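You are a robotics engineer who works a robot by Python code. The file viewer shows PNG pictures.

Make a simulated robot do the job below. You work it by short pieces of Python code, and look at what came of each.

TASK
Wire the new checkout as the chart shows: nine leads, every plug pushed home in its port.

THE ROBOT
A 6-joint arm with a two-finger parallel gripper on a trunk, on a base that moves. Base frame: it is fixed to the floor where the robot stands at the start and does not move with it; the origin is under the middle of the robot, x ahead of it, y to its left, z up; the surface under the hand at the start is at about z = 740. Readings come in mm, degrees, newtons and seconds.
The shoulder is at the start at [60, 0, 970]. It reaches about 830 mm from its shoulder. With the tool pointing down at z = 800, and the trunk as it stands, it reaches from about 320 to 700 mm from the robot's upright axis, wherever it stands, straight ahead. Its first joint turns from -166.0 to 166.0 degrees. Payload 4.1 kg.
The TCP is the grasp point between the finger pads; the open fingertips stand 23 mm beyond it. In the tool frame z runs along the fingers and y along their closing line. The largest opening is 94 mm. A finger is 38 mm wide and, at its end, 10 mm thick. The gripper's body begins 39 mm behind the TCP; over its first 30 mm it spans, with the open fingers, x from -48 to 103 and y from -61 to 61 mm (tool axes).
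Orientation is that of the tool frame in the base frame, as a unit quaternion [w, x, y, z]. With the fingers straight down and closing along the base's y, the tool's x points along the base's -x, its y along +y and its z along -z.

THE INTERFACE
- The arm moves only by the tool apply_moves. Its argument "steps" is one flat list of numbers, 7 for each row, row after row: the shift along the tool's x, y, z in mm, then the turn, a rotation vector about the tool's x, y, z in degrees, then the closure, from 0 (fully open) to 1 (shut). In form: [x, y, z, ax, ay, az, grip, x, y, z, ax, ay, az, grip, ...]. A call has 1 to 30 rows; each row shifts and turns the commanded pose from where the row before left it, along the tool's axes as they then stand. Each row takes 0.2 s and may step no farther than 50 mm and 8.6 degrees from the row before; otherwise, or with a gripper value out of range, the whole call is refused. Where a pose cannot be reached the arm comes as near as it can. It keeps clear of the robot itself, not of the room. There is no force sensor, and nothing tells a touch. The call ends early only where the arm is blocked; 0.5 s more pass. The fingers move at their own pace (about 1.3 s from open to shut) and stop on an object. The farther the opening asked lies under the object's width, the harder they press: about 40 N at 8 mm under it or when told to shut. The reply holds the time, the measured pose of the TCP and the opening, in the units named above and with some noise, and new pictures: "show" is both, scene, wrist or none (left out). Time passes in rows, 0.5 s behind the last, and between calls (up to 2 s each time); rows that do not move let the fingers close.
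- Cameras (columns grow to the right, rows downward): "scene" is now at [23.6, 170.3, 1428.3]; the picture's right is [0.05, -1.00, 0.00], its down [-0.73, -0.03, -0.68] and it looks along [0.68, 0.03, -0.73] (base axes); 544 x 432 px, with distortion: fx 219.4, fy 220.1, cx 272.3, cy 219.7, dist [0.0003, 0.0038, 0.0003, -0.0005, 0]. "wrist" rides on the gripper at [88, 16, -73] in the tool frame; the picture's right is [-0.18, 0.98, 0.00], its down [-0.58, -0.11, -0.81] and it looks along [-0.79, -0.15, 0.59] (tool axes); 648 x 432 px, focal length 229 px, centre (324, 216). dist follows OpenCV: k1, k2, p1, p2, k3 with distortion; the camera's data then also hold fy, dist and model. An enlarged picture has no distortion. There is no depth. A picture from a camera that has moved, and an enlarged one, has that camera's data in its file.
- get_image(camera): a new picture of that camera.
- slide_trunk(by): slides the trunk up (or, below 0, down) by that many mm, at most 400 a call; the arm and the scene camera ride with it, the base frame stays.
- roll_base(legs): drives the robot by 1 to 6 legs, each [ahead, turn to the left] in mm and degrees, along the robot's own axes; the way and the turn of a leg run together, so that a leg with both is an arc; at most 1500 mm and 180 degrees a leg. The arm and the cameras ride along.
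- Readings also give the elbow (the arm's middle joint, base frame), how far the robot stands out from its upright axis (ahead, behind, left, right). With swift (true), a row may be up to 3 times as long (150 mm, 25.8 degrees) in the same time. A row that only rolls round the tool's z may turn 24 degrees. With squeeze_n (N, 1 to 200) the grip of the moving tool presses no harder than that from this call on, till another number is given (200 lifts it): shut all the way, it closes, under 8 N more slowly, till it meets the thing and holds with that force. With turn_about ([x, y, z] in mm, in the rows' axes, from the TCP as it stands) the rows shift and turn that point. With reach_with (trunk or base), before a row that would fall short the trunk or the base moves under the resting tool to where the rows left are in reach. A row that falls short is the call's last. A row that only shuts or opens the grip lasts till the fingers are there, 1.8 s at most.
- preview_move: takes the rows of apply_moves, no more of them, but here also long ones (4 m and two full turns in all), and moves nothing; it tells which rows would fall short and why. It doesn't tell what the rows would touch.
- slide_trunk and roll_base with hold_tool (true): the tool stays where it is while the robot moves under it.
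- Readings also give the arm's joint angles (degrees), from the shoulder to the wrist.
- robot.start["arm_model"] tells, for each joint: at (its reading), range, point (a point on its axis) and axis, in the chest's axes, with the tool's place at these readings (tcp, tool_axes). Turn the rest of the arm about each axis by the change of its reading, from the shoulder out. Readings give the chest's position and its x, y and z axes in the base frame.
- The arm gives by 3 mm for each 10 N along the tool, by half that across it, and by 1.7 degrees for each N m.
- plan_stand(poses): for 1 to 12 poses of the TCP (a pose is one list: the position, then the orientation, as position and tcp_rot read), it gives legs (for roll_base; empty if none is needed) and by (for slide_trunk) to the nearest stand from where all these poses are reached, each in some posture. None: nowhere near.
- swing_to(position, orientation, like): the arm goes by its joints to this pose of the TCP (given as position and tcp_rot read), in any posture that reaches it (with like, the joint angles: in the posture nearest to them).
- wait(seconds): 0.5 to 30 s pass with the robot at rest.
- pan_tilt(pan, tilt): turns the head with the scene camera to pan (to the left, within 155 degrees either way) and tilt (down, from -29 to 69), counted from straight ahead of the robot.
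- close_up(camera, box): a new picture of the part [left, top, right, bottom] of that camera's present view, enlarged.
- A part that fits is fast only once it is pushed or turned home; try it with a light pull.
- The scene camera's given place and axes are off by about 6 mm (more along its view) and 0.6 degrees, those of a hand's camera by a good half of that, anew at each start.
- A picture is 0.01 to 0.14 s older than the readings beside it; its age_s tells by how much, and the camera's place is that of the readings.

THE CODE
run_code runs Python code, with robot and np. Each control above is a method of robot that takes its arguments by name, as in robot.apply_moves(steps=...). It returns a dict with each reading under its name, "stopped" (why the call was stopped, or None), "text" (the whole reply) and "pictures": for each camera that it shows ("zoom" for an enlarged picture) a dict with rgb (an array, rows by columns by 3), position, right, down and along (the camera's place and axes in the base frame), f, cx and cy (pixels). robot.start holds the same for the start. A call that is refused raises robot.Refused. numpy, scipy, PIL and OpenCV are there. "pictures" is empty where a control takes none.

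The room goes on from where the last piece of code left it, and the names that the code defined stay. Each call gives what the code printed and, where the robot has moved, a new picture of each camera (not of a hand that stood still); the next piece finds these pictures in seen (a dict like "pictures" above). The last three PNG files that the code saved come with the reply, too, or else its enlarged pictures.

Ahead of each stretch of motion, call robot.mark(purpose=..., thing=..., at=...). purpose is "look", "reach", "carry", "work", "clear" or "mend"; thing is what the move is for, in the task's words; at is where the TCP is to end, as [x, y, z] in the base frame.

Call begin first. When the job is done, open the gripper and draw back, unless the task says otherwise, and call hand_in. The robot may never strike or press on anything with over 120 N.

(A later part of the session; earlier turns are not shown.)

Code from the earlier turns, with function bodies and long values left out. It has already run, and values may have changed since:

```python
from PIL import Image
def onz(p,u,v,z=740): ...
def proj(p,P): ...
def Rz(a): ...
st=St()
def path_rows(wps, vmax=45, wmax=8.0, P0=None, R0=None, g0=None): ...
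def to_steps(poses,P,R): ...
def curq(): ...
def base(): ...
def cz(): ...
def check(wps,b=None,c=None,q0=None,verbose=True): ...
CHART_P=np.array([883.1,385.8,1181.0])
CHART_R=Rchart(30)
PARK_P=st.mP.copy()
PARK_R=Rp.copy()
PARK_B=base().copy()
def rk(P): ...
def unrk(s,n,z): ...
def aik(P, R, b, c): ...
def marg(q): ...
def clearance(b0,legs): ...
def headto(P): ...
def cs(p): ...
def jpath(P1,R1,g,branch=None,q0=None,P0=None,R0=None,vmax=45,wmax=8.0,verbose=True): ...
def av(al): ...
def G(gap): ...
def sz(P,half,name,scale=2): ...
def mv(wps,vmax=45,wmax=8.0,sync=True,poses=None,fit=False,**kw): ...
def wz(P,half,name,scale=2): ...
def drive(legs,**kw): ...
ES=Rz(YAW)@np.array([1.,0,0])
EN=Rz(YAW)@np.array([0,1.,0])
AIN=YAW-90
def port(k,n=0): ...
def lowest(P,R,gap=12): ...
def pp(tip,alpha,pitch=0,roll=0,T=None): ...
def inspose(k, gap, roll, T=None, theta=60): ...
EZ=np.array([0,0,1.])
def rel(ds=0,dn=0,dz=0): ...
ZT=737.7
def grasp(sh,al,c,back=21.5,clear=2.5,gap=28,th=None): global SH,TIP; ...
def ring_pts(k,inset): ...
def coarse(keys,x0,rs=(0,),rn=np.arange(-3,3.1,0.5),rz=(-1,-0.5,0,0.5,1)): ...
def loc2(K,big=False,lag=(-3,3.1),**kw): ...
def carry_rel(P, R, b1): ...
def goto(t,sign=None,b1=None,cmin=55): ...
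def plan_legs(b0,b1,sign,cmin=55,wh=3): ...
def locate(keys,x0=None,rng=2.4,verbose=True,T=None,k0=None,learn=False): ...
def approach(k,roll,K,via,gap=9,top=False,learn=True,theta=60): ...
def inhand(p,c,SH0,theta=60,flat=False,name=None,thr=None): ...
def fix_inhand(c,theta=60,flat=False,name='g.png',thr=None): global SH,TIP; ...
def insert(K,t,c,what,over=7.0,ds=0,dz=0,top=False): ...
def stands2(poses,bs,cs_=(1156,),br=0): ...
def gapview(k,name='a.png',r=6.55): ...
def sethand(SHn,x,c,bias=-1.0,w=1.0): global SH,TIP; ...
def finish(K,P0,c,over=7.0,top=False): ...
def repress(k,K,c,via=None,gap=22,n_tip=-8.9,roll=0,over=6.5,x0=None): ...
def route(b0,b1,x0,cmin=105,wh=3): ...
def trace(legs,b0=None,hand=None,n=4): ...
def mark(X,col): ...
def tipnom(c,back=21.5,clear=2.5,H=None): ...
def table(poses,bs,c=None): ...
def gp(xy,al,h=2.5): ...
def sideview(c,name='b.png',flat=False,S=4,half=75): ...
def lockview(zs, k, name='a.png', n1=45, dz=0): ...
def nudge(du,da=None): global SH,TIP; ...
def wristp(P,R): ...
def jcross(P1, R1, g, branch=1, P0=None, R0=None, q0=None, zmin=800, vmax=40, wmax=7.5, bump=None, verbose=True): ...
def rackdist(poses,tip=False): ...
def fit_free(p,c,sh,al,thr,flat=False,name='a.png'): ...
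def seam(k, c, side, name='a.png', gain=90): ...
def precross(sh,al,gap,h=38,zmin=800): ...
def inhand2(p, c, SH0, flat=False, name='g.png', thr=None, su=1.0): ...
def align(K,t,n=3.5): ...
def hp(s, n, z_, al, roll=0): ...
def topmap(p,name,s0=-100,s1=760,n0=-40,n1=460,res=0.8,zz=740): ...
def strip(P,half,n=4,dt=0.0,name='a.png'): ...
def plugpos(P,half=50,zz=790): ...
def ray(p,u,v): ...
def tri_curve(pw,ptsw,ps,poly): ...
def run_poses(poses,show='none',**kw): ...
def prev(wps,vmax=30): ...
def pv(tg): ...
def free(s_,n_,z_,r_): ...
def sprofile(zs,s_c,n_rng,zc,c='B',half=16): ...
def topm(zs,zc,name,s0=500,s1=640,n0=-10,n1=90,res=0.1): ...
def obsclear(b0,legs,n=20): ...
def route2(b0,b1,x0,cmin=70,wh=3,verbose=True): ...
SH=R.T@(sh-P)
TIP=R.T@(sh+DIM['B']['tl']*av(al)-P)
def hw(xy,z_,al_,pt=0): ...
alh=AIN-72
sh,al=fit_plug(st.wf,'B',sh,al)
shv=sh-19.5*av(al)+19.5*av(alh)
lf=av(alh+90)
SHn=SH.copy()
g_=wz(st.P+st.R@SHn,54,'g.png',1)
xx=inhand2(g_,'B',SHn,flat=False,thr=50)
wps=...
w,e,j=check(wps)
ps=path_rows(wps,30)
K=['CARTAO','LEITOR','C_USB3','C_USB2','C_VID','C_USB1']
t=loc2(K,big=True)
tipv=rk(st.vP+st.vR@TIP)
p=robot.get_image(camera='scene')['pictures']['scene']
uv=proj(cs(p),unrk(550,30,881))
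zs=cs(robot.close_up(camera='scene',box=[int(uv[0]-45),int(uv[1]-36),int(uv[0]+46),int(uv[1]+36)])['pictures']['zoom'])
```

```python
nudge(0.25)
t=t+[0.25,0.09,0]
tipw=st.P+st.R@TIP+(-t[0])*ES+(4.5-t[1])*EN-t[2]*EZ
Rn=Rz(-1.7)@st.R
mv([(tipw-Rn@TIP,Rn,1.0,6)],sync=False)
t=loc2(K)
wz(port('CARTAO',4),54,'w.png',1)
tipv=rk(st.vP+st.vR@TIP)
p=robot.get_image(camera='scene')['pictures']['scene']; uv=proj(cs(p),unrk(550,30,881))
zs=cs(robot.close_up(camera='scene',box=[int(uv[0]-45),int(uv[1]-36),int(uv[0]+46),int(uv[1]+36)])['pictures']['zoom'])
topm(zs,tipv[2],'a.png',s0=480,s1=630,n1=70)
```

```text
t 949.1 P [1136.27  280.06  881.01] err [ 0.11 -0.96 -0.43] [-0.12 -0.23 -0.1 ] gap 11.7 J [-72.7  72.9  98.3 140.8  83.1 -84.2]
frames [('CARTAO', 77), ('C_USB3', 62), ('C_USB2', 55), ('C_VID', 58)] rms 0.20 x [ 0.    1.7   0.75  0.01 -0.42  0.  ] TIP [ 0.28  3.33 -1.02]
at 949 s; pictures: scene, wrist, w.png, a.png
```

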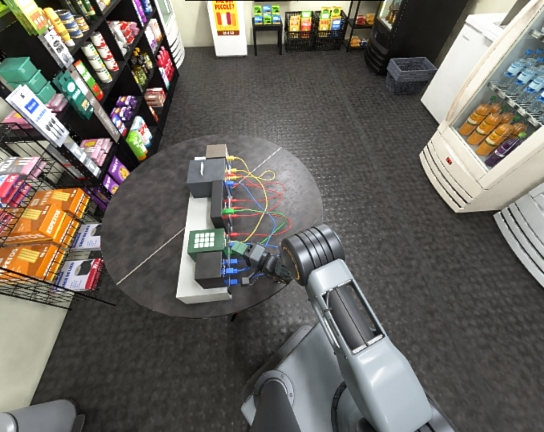

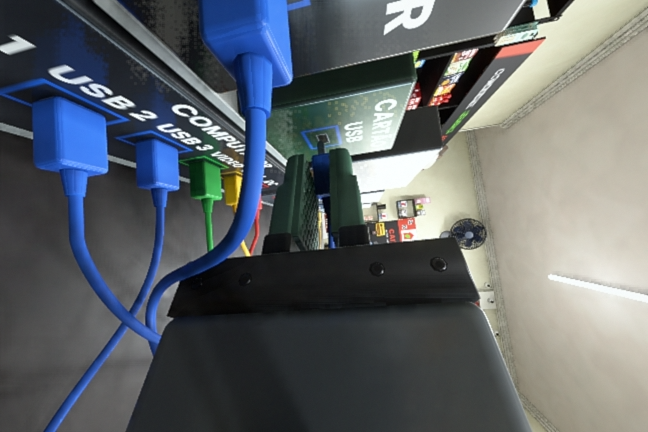

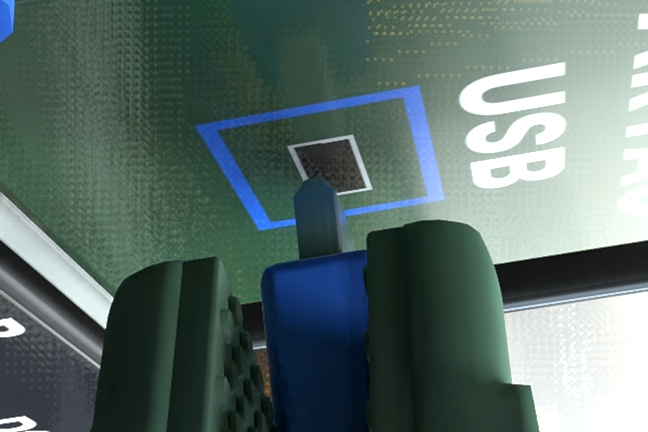

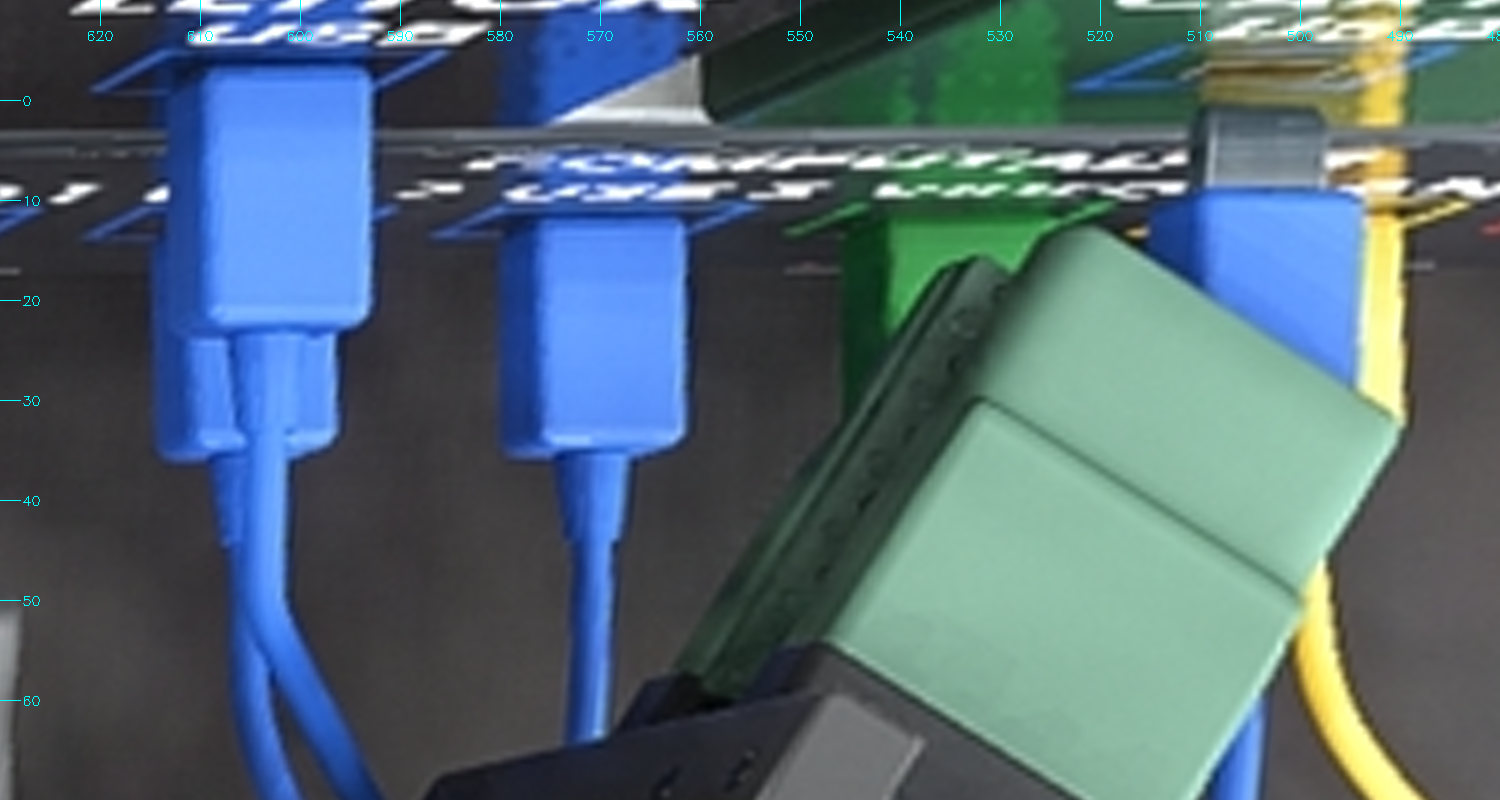

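```python
K=['CARTAO','C_USB3','C_USB2','C_VID']
ok=insert(K,t,'B','the blue plug in CARTÃO USB')
print(ok)
seam('CARTAO','B',1,'b.png')
p=robot.get_image(camera='scene')['pictures']['scene']; uv=proj(cs(p),unrk(550,30,881))
zs=cs(robot.close_up(camera='scene',box=[int(uv[0]-45),int(uv[1]-36),int(uv[0]+46),int(uv[1]+36)])['pictures']['zoom'])
topm(zs,887.5,'c.png',s0=480,s1=630,n1=60)
```

```text
t 950.3 P [1135.46  271.27  882.03] err [ 0.01  2.59 -0.32] [-0.2  -0.17 -0.37] gap 11.7 J [-73.5  72.8  98.  141.8  82.9 -84.1]
frames [('C_USB3', 62), ('C_USB2', 48), ('C_VID', 59)] rms 0.25 x [-0.89  5.85  0.57 -0.09 -0.31 -0.22] TIP [-1.75 -0.83  0.83]
NOT ENTERED
False
at 950 s; pictures: scene, wrist, a.png, b.png, c.png
```

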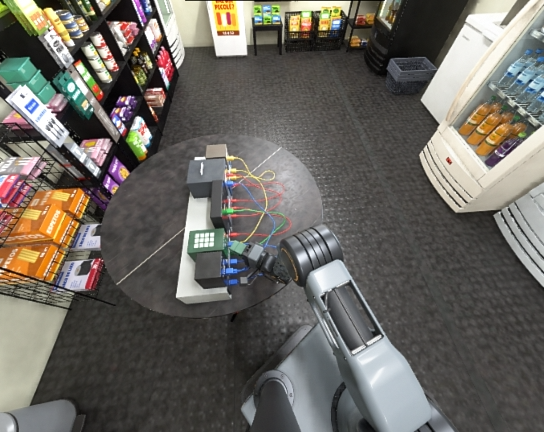

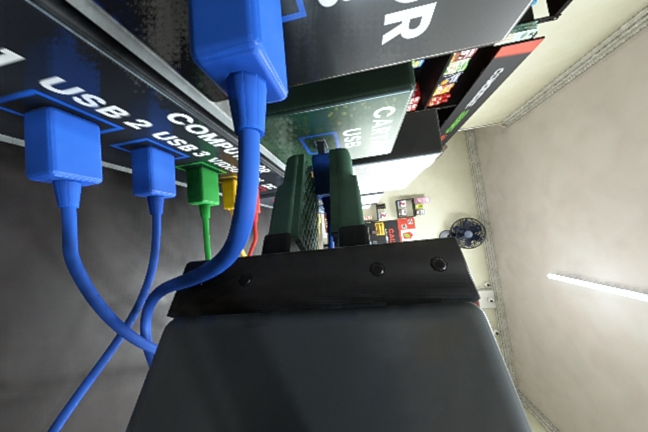

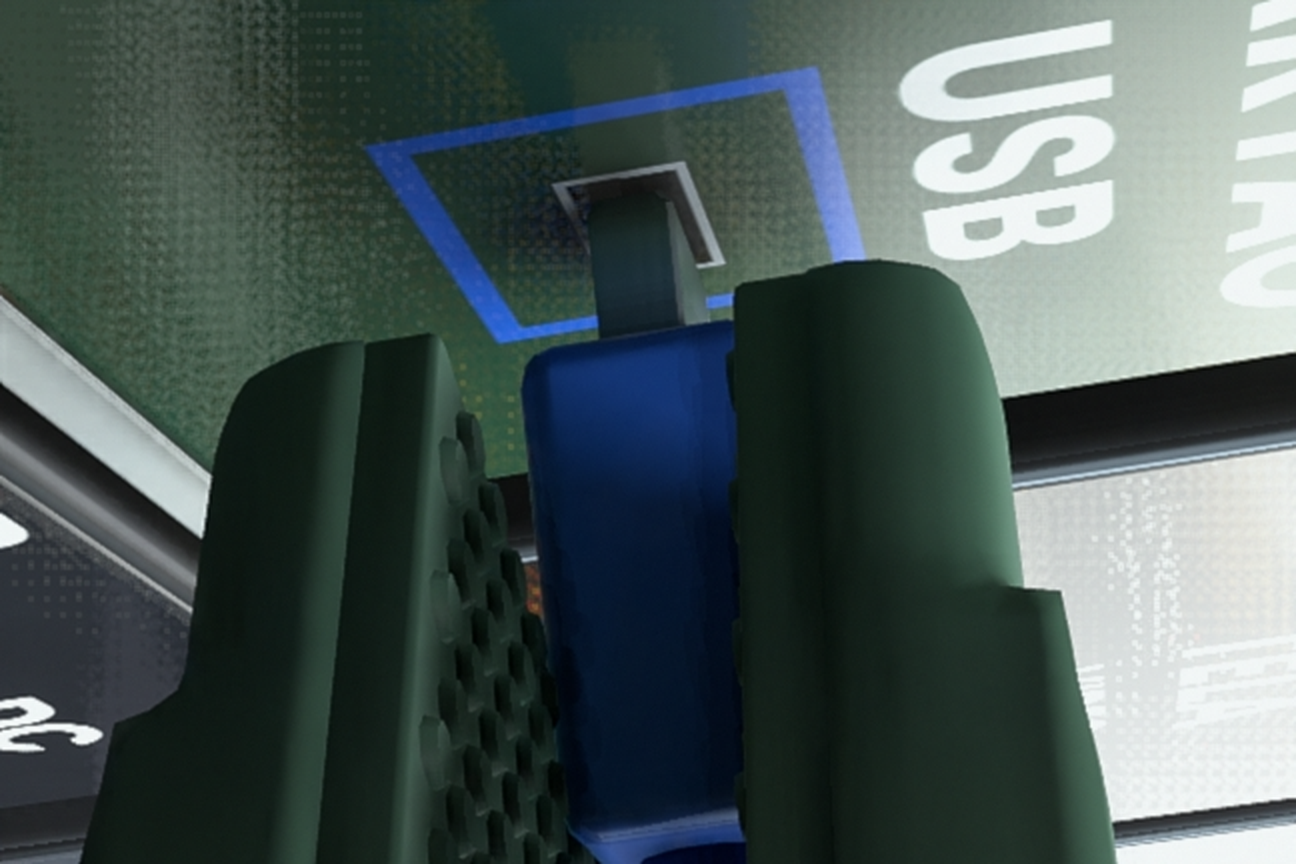

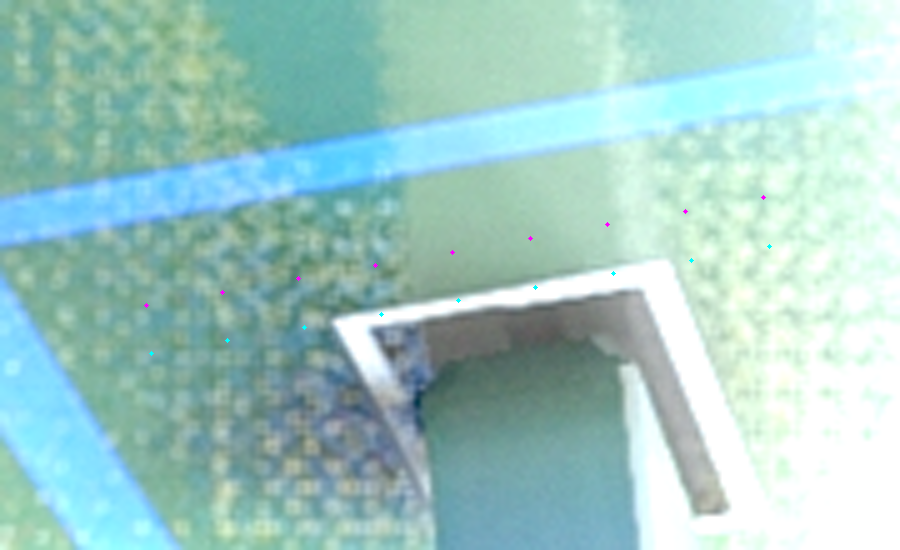

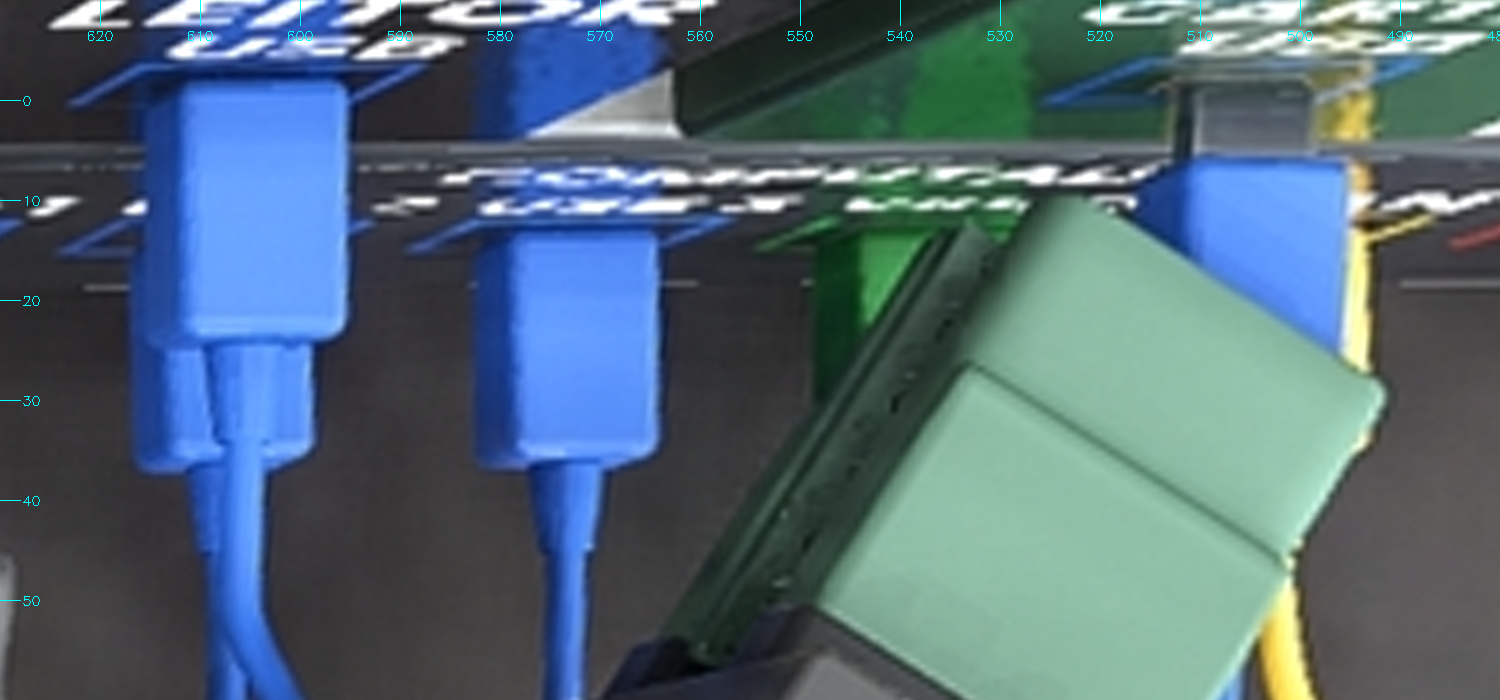

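```python
t1=loc2(['CARTAO','C_USB3','C_USB2','C_VID'],lag=(-2,7.1)); print(t1, st.P0, st.P)
```

```text
frames [('CARTAO', 69), ('C_USB3', 60), ('C_USB2', 48), ('C_VID', 59)] rms 0.22 x [-0.81  6.15  0.7  -0.16 -0.33 -0.18] TIP [-0.93 -0.66  0.35]
[-0.93 -0.66  0.35] [1135.79  276.76  882.03] [1135.46  271.27  882.03]
at 950 s; pictures: 1923_zoom.png, 1924_zoom.png, 1925_zoom.png
```

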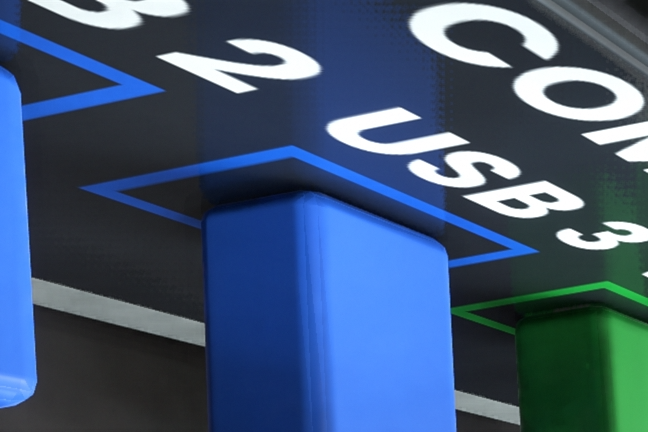

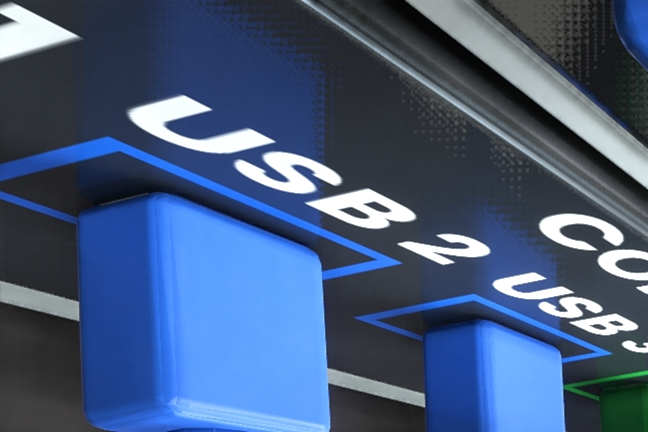

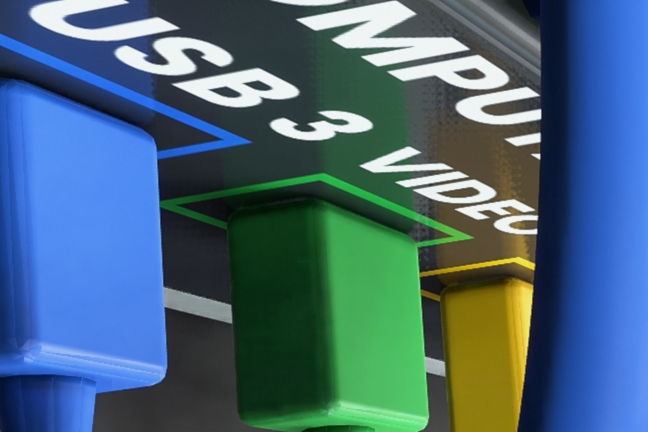

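```python
robot.mark(purpose='mend', thing='blue plug caught on the rim of CARTÃO USB', at=[float(v) for v in st.P0-9*EN])
P0=st.P0+1.1*ES-0.35*EZ
mv([(P0+0.3*EN,None,1.0,5),(P0+0.3*EN,None,1.0),(P0-5.5*EN,None,1.0,3)],sync=False)
t1=loc2(['CARTAO','C_USB3','C_USB2','C_VID'],lag=(-5,3.1)); st.P0=P0
wz(port('CARTAO',4),54,'a.png',1)
```

```text
t 951.5 P [1136.56  271.2   881.68] err [0.08 2.44 0.43] [-0.09 -0.18 -0.29] gap 11.7 J [-73.5  72.7  98.1 141.7  82.8 -84.1]
frames [('CARTAO', 59), ('C_USB3', 61), ('C_USB2', 52), ('C_VID', 59)] rms 0.22 x [-0.72  5.41  1.27 -0.06 -0.37 -0.1 ] TIP [ 0.37 -1.55  0.39]
at 952 s; pictures: scene, wrist, a.png
```

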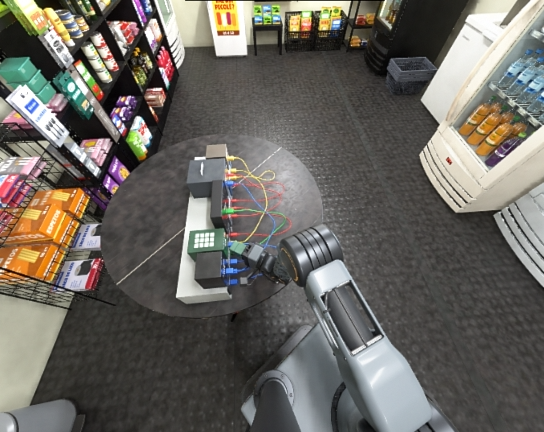

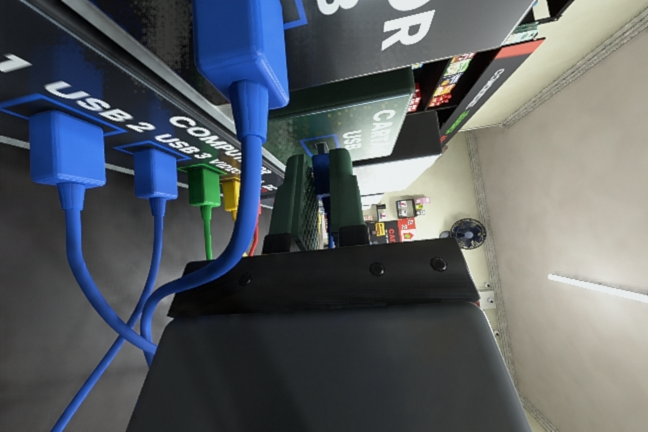

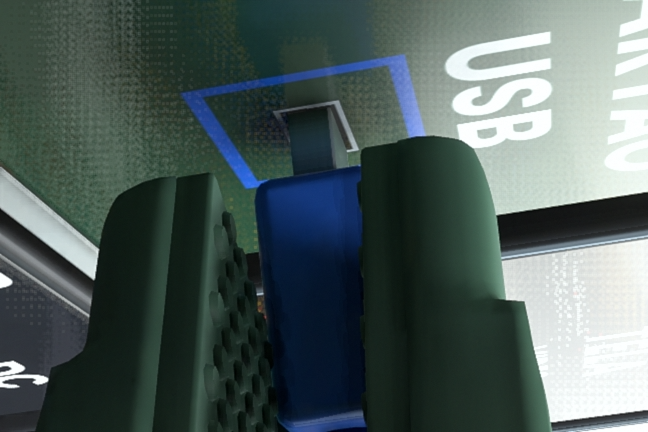

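```python
robot.mark(purpose='work', thing='push home and try the blue plug in CARTÃO USB', at=[float(v) for v in P0-9*EN])
ok=finish(['CARTAO','C_USB3','C_USB2','C_VID'],P0-0.15*ES-0.2*EZ,'B',over=7.5)
print(ok)
seam('CARTAO','B',1,'b.png')
p=robot.get_image(camera='scene')['pictures']['scene']; uv=proj(cs(p),unrk(550,30,881))
zs=cs(robot.close_up(camera='scene',box=[int(uv[0]-45),int(uv[1]-36),int(uv[0]+46),int(uv[1]+36)])['pictures']['zoom'])
topm(zs,887.5,'c.png',s0=480,s1=630,n1=60)
```

```text
t 952.8 P [1135.75  260.23  881.48] err [0.04 6.23 0.76] [-0.36 -0.12 -0.75] gap 11.7 J [-74.8  73.   97.6 143.4  82.6 -84.1]
frames [('C_USB3', 62), ('C_USB2', 52), ('C_VID', 57)] rms 0.22 x [-0.51  7.96  1.01 -0.21 -0.34 -0.58] TIP [-0.77 -8.87  0.77]
t 953.6 P [1136.28  269.14  881.48] err [-1.08 -2.22  1.08] [-0.12 -0.22 -0.07] gap 11.7 J [-74.2  72.8  97.7 142.4  82.4 -84. ]
frames [('C_USB3', 62), ('C_USB2', 51), ('C_VID', 58)] rms 0.22 x [-0.87  0.16  1.18  0.03 -0.32 -0.09] TIP [-0.65 -8.88  0.77]
depth pressed -8.87, pulled -8.88
True
at 954 s; pictures: scene, wrist, a.png, b.png, c.png
```

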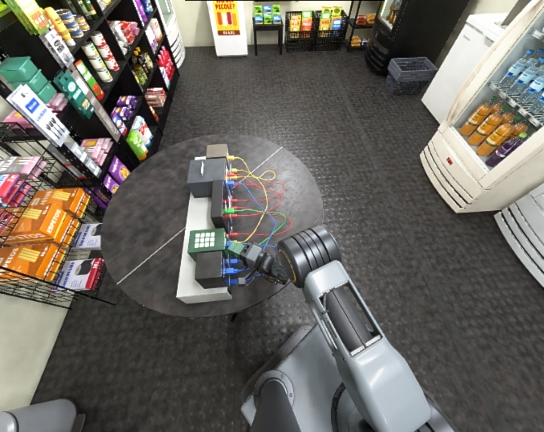

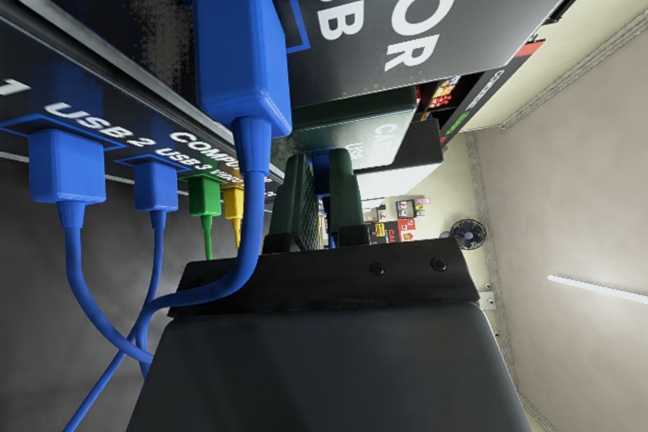

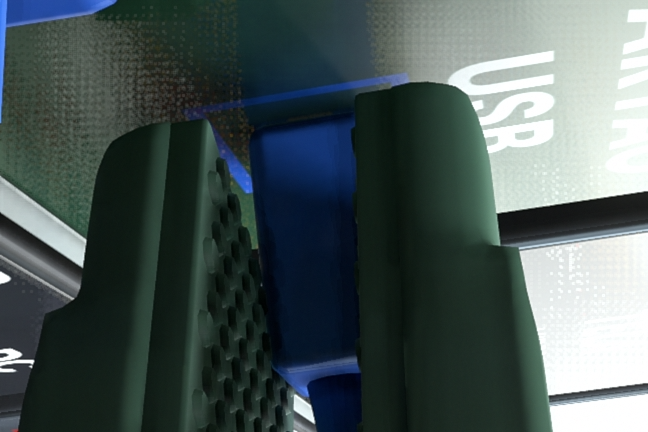

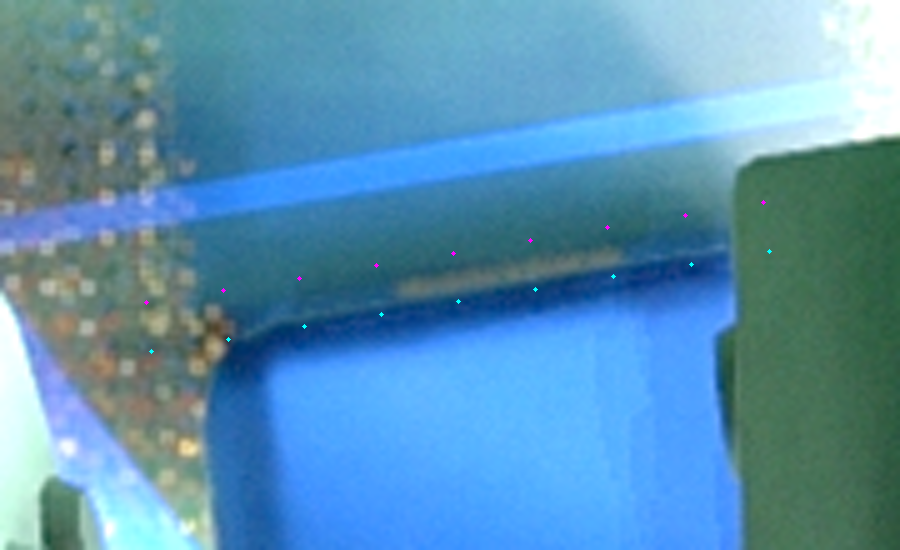

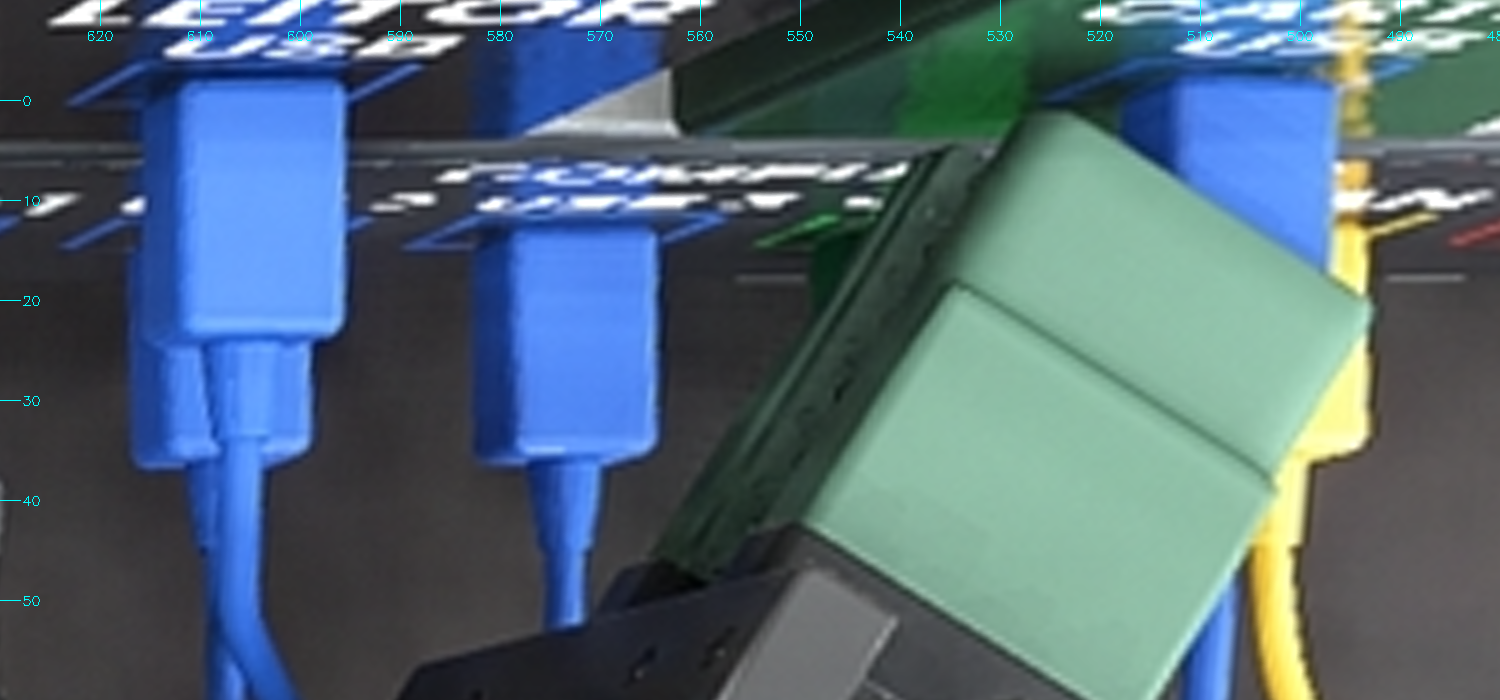

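```python
zt=st.R[:,2].copy(); P0=rel(0,-1.8,0); gg=G(22)
w_=[(P0,None,1.0),(P0,None,gg),(P0-45*zt,None,gg,15),(P0-68*zt+75*EZ,None,gg,30)]
assert prev(w_)
robot.mark(purpose='clear', thing='the blue plug in CARTÃO USB', at=[float(v) for v in w_[-1][0]])
mv(w_,sync=False)
wz(port('CARTAO',15),60,'b.png',1)
z=sz(unrk(540,100,820),45,'a.png',2)
print(CHART_P,CHART_R,PARK_P,PARK_R,PARK_B)
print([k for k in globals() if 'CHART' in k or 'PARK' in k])
```

```text
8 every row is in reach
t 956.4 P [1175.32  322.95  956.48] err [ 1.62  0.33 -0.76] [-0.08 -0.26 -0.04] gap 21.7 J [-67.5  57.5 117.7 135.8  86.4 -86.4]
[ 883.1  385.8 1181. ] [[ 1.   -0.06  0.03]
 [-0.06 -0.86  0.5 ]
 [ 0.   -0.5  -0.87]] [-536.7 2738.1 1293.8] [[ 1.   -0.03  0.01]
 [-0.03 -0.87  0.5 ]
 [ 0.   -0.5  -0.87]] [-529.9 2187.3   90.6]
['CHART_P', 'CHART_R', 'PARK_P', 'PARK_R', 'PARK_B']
at 956 s; pictures: scene, wrist, b.png, a.png
```

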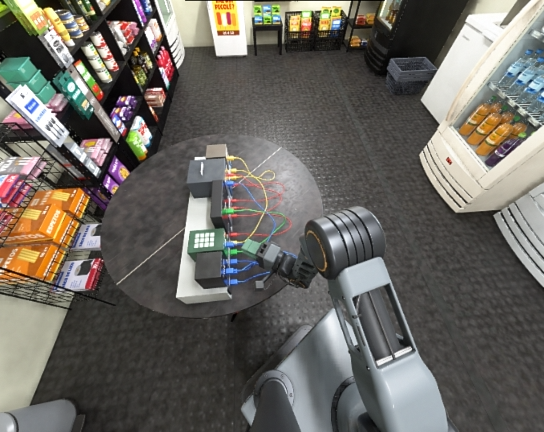

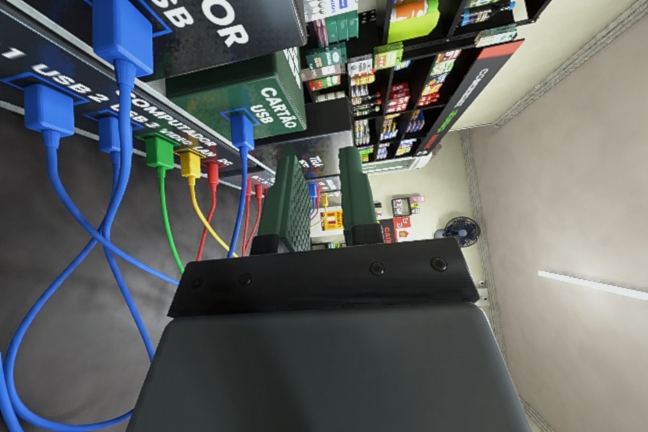

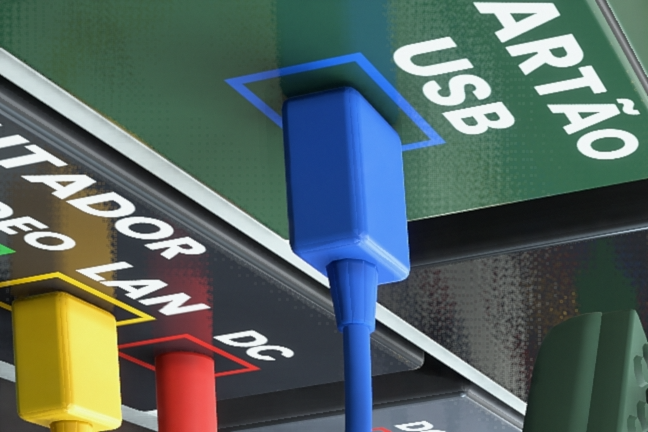

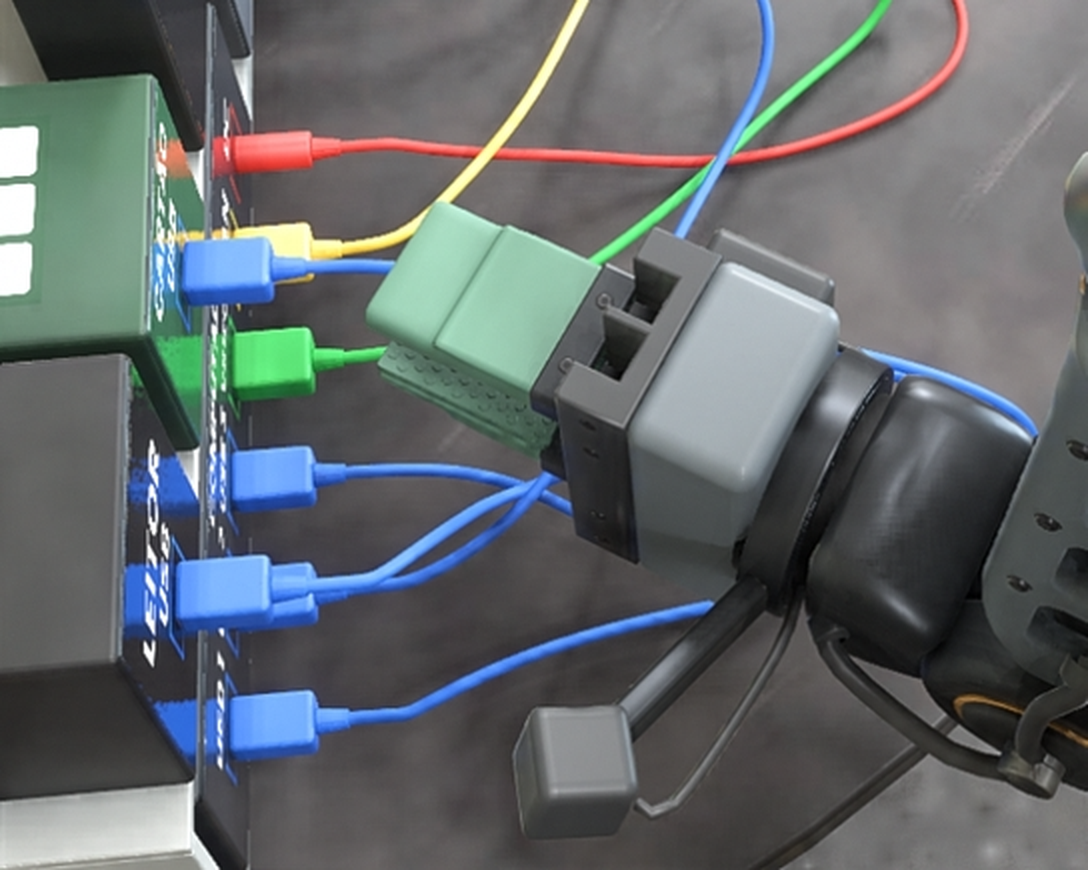

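```python
PB=np.array(PARK_B,float); ztP=PARK_R[:,2]
print(aik(PARK_P,PARK_R,PB,1156)); print(aik(PARK_P-110*ztP,PARK_R,PB,1156))
GOAL=CHART_P+35*EN
bs=[(1250,795,-121),(1280,850,-125),(300,700,-45),(330,720,-30),(350,780,-45),(400,850,-50),(280,620,-50),(330,760,-70),(600,950,-50),(880,1000,-90)]
table([(GOAL,CHART_R),(GOAL+[0,0,220],CHART_R),(GOAL+[0,150,220],CHART_R)],bs,1156)
for b_ in bs: print(b_,clearance(np.array(b_,float),[[1,0]]),[q.round() for q in aik(GOAL,CHART_R,np.array(b_,float),1156)])
print(curq())
```

```text
[array([ -0.65,   5.14,  93.79,  -1.87,  51.12, -86.3 ]), array([ -0.65,   5.14,  93.79, 178.13, -51.12,  93.7 ])]
[array([ -1.11,  -3.6 ,  87.36,  -1.84,  66.29, -86.34]), array([ -1.11,  -3.6 ,  87.36, 178.16, -66.29,  93.66])]
[1250  795 -121]   17/1       x        -4/-4   [  9.  33.  74. -17.  98.  56.]
[1280  850 -125]    7/1       x       -11/-11  [  3.  48.  49. -17. 108.  54.]
[300 700 -45]    x         x         x      
[330 720 -30]   11/9       x         x      [  6.  54.  37.  26. 104. 151.]
[350 780 -45]    x         x         x      
[400 850 -50]    x         x         x      
[280 620 -50]   10/12      x         x      [-27.  54.  39.  28.  98. 162.]
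[330 760 -70]    x         x         x      
[600 950 -50]   -2/-2      x       -16/-16  [ 17.  58.  30.  15. 118. 120.]
[ 880 1000  -90]   -1/-13     x       -18/-18  [  0.  52.  41.   2. 117.  94.]
(1250, 795, -121) (341, 177) [array([  9.,  33.,  74., -17.,  98.,  56.]), array([   9.,   33.,   74.,  163.,  -98., -124.])]
(1280, 850, -125) (405, 257) [array([  3.,  48.,  49., -17., 108.,  54.]), array([   3.,   48.,   49.,  163., -108., -126.])]
(300, 700, -45) (297, 134) []
(330, 720, -30) (252, 138) [array([  6.,  54.,  37.,  26., 104., 151.]), array([   6.,   54.,   37., -154., -104.,  -29.])]
(350, 780, -45) (318, 186) []
(400, 850, -50) (347, 199) []
(280, 620, -50) (248, 108) [array([-27.,  54.,  39.,  28.,  98., 162.]), array([ -27.,   54.,   39., -152.,  -98.,  -18.])]
(330, 760, -70) (288, 116) []
(600, 950, -50) (313, 148) [array([ 17.,  58.,  30.,  15., 118., 120.]), array([  17.,   58.,   30., -165., -118.,  -60.])]
(880, 1000, -90) (402, 170) [array([  0.,  52.,  41.,   2., 117.,  94.]), array([   0.,   52.,   41., -178., -117.,  -86.])]
[-67.5  57.5 117.7 135.8  86.4 -86.4]
at 956 s; pictures: none, as the robot has not moved
```

```python
PC=[(GOAL,CHART_R),(GOAL+[0,0,150],CHART_R),(GOAL+[0,120,170],CHART_R)]
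def chestgap(b,P,R):
    # the chart's footprint against the chest's outline
    Rr=R@CHART_R.T; c0=np.array([[684,529],[673,340],[1084,312],[1095,501]],float)-CHART_P[:2]
    pts=np.vstack([np.linspace(c0[i],c0[(i+1)%4],12) for i in range(4)])@Rr[:2,:2].T+P[:2]
    l=(pts-b[:2])@Rz(b[2])[:2,:2]; f=np.abs(l-[-55,0])-[205,205]
    return np.linalg.norm(np.maximum(f,0),axis=1).min()
res=[]
for x_ in range(150,1560,50):
    for y_ in range(500,1000,50):
        az=np.degrees(np.arctan2(GOAL[1]-y_,GOAL[0]-x_))
        if not 430<np.hypot(GOAL[0]-x_,GOAL[1]-y_)<720: continue
        for dh in (-60,-30,0,30,60):
            b_=np.array([x_,y_,round(az+dh)],float)
            m=[]
            for P,R in PC:
                s=aik(P,R,b_,1156); m.append(marg(s[0]) if s else -99)
            if min(m)<8: continue
            cl=clearance(b_,[[1,0]]); cg=min(chestgap(b_,P,R) for P,R in PC)
            if min(cl)>70 and cg>70: res.append((round(min(m)),b_,np.round(m),cl,round(cg),aik(*PC[0],b_,1156)[0].round()))
res.sort(key=lambda r:-r[0])
for r_ in res[:14]: print(r_)
print()
for r_ in [r for r in res if r[1][0]<800][:8]: print(r_)
```

```text
(14, array([1350.,  500., -170.]), array([36., 14., 19.]), (172, 99), 72, array([-11.,  16.,  99., -28.,  79.,  33.]))
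(11, array([1400.,  500., -171.]), array([33., 11., 17.]), (217, 95), 125, array([-10.,  24.,  87., -28.,  82.,  30.]))
(8, array([1400.,  500., -201.]), array([31.,  8., 15.]), (116, 169), 99, array([-43.,  27.,  84., -27.,  84.,  32.]))
at 956 s; pictures: none, as the robot has not moved
```

```python
Pt,Rt=carry_rel(PARK_P-115*ztP,PARK_R,PB)
w0=[(st.P+[-25,25,50],None,G(42),30)]
ps=path_rows(w0); q0=min(aik(ps[-1][0],ps[-1][1],base(),cz()),key=lambda q:np.abs(q-curq()).sum())
ps2=jpath(Pt,Rt,G(42),branch=0,q0=q0,P0=ps[-1][0],R0=ps[-1][1])
print(rackdist(ps+ps2),[p_.round() for p_,_,_ in ps2[::3]])
r=robot.preview_move(steps=to_steps((ps+ps2)[:30],st.P,st.R)); print(len(ps+ps2),r['text']); assert 'every row' in r['text']
robot.mark(purpose='reach', thing='the chart stand, to put it back', at=[float(v) for v in PARK_P])
mv([],poses=ps+ps2)
zA=sz(unrk(330,130,800),75,'a.png',2)
zB=sz(unrk(500,20,830),30,'b.png',2)
zC=sz(unrk(180,20,830),28,'c.png',2)
```

```text
q [-63.17  49.26 118.14 130.63  81.72 -80.47] -> [ -1.13  -3.66  85.82  -1.83  67.89 -86.37] rows 21 marg 47 minz 1036
69 [array([1140.,  366., 1036.]), array([1128.,  434., 1102.]), array([1134.,  516., 1148.]), array([1156.,  607., 1186.]), array([1193.,  702., 1228.]), array([1250.,  792., 1282.]), array([1324.,  862., 1346.])]
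24 every row is in reach
t 961.9 P [1380.21  893.99 1393.39] err [0.07 0.58 1.8 ] [-0.13 -0.12  0.26] gap 41.8 J [ -1.1  -3.   84.6  -1.7  68.7 -86.5]
at 962 s; pictures: scene, wrist, a.png, b.png, c.png
```

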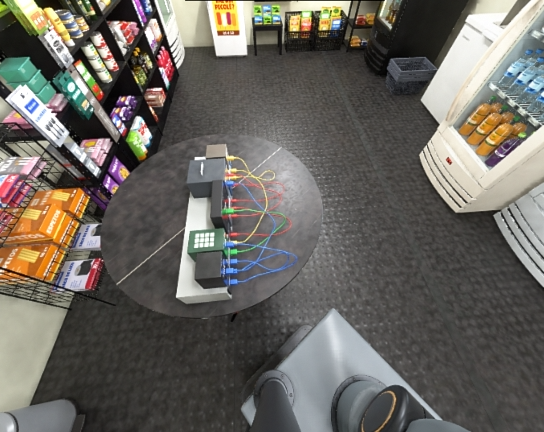

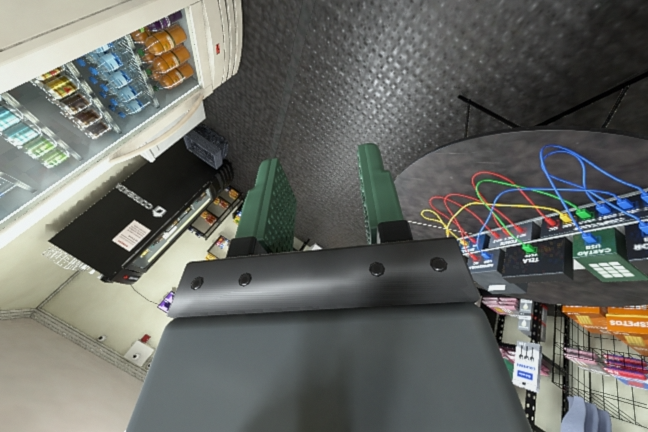

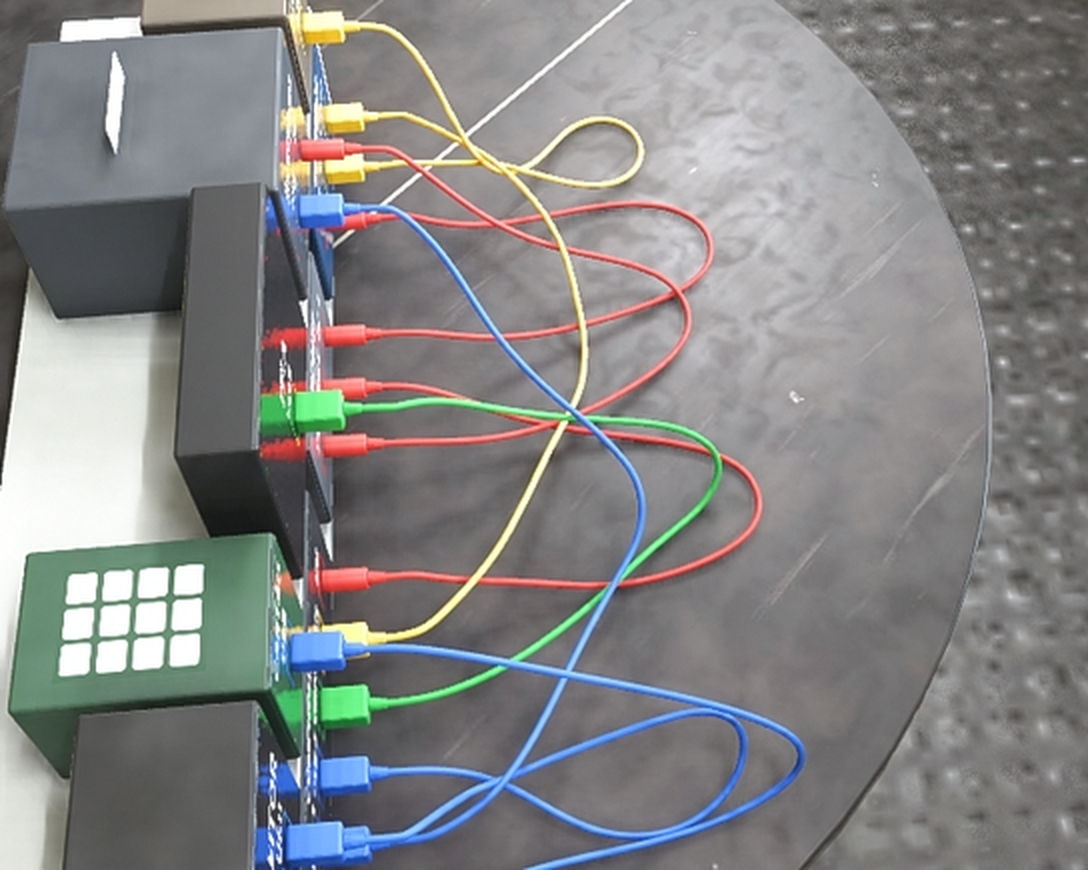

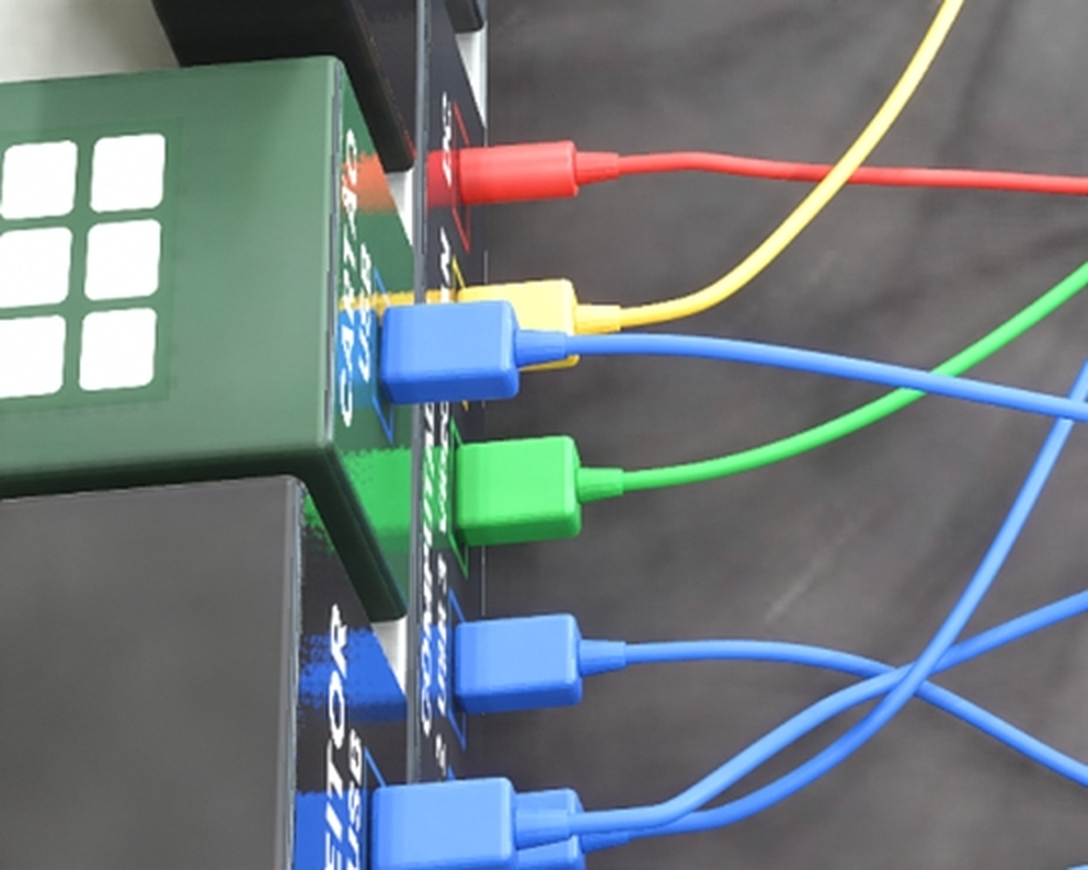

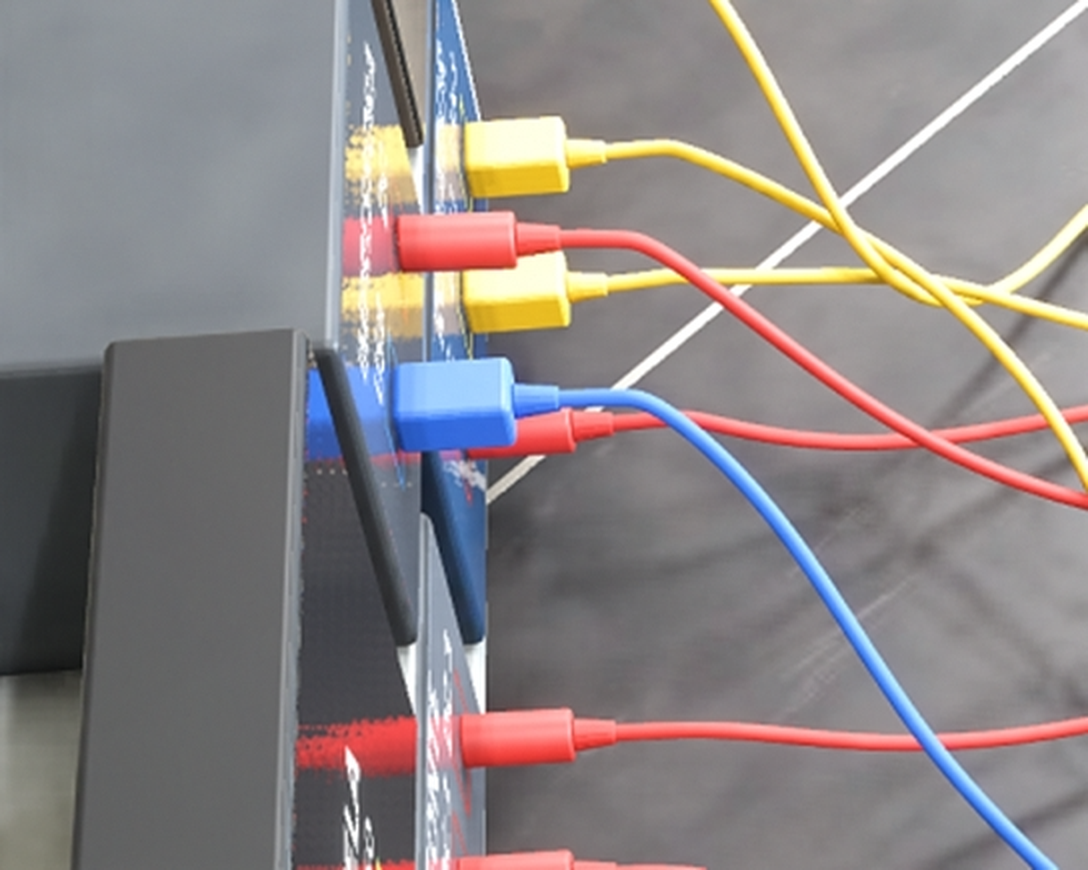

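```python
REFZ=(zA,zB,zC)
bM=np.array([-52,1390,161.])
legs=route2(base(),bM,[[700,30],[1350,8]],cmin=110)
trace(legs,n=3)
r=drive(legs)
bN=np.array([-528,1950,90.6])
legs=route2(base(),bN,[[800,-70]],cmin=100); print(legs)
p=headto([-536,2720,1100])
Image.fromarray(p['rgb']).resize((1088,864),Image.LANCZOS).save('s.png')
```

```text
legs [[655, 32.4], [1309, 5.6]] end [ -52.46 1390.24  161.  ] clear (133, 191) 136
[1516.  653.  134.] corners x 1146.0 1887.0 y 283.0 1023.0 hand None
[1351.  795.  145.] corners x 987.0 1715.0 y 429.0 1162.0 hand None
[1162.  904.  155.] corners x 818.0 1507.0 y 554.0 1255.0 hand None
[ 763. 1079.  157.] corners x 423.0 1103.0 y 733.0 1426.0 hand None
[ 358. 1241.  159.] corners x 23.0 692.0 y 900.0 1583.0 hand None
[ -52. 1390.  161.] corners x -382.0 277.0 y 1053.0 1727.0 hand None
t 972.1 base [-92.4, 1498.2, 157.0] pos [-551.7, 1689.9, 1396.1] None []
refit n=1 [-0.29 -0.43  0.31  0.05 -0.03 -0.05]
legs [[648, -50.8]] end [-508.67 1967.06  106.2 ] clear (807, 981) 2020
[[648, -50.8]]
at 974 s; pictures: scene, wrist, s.png
```

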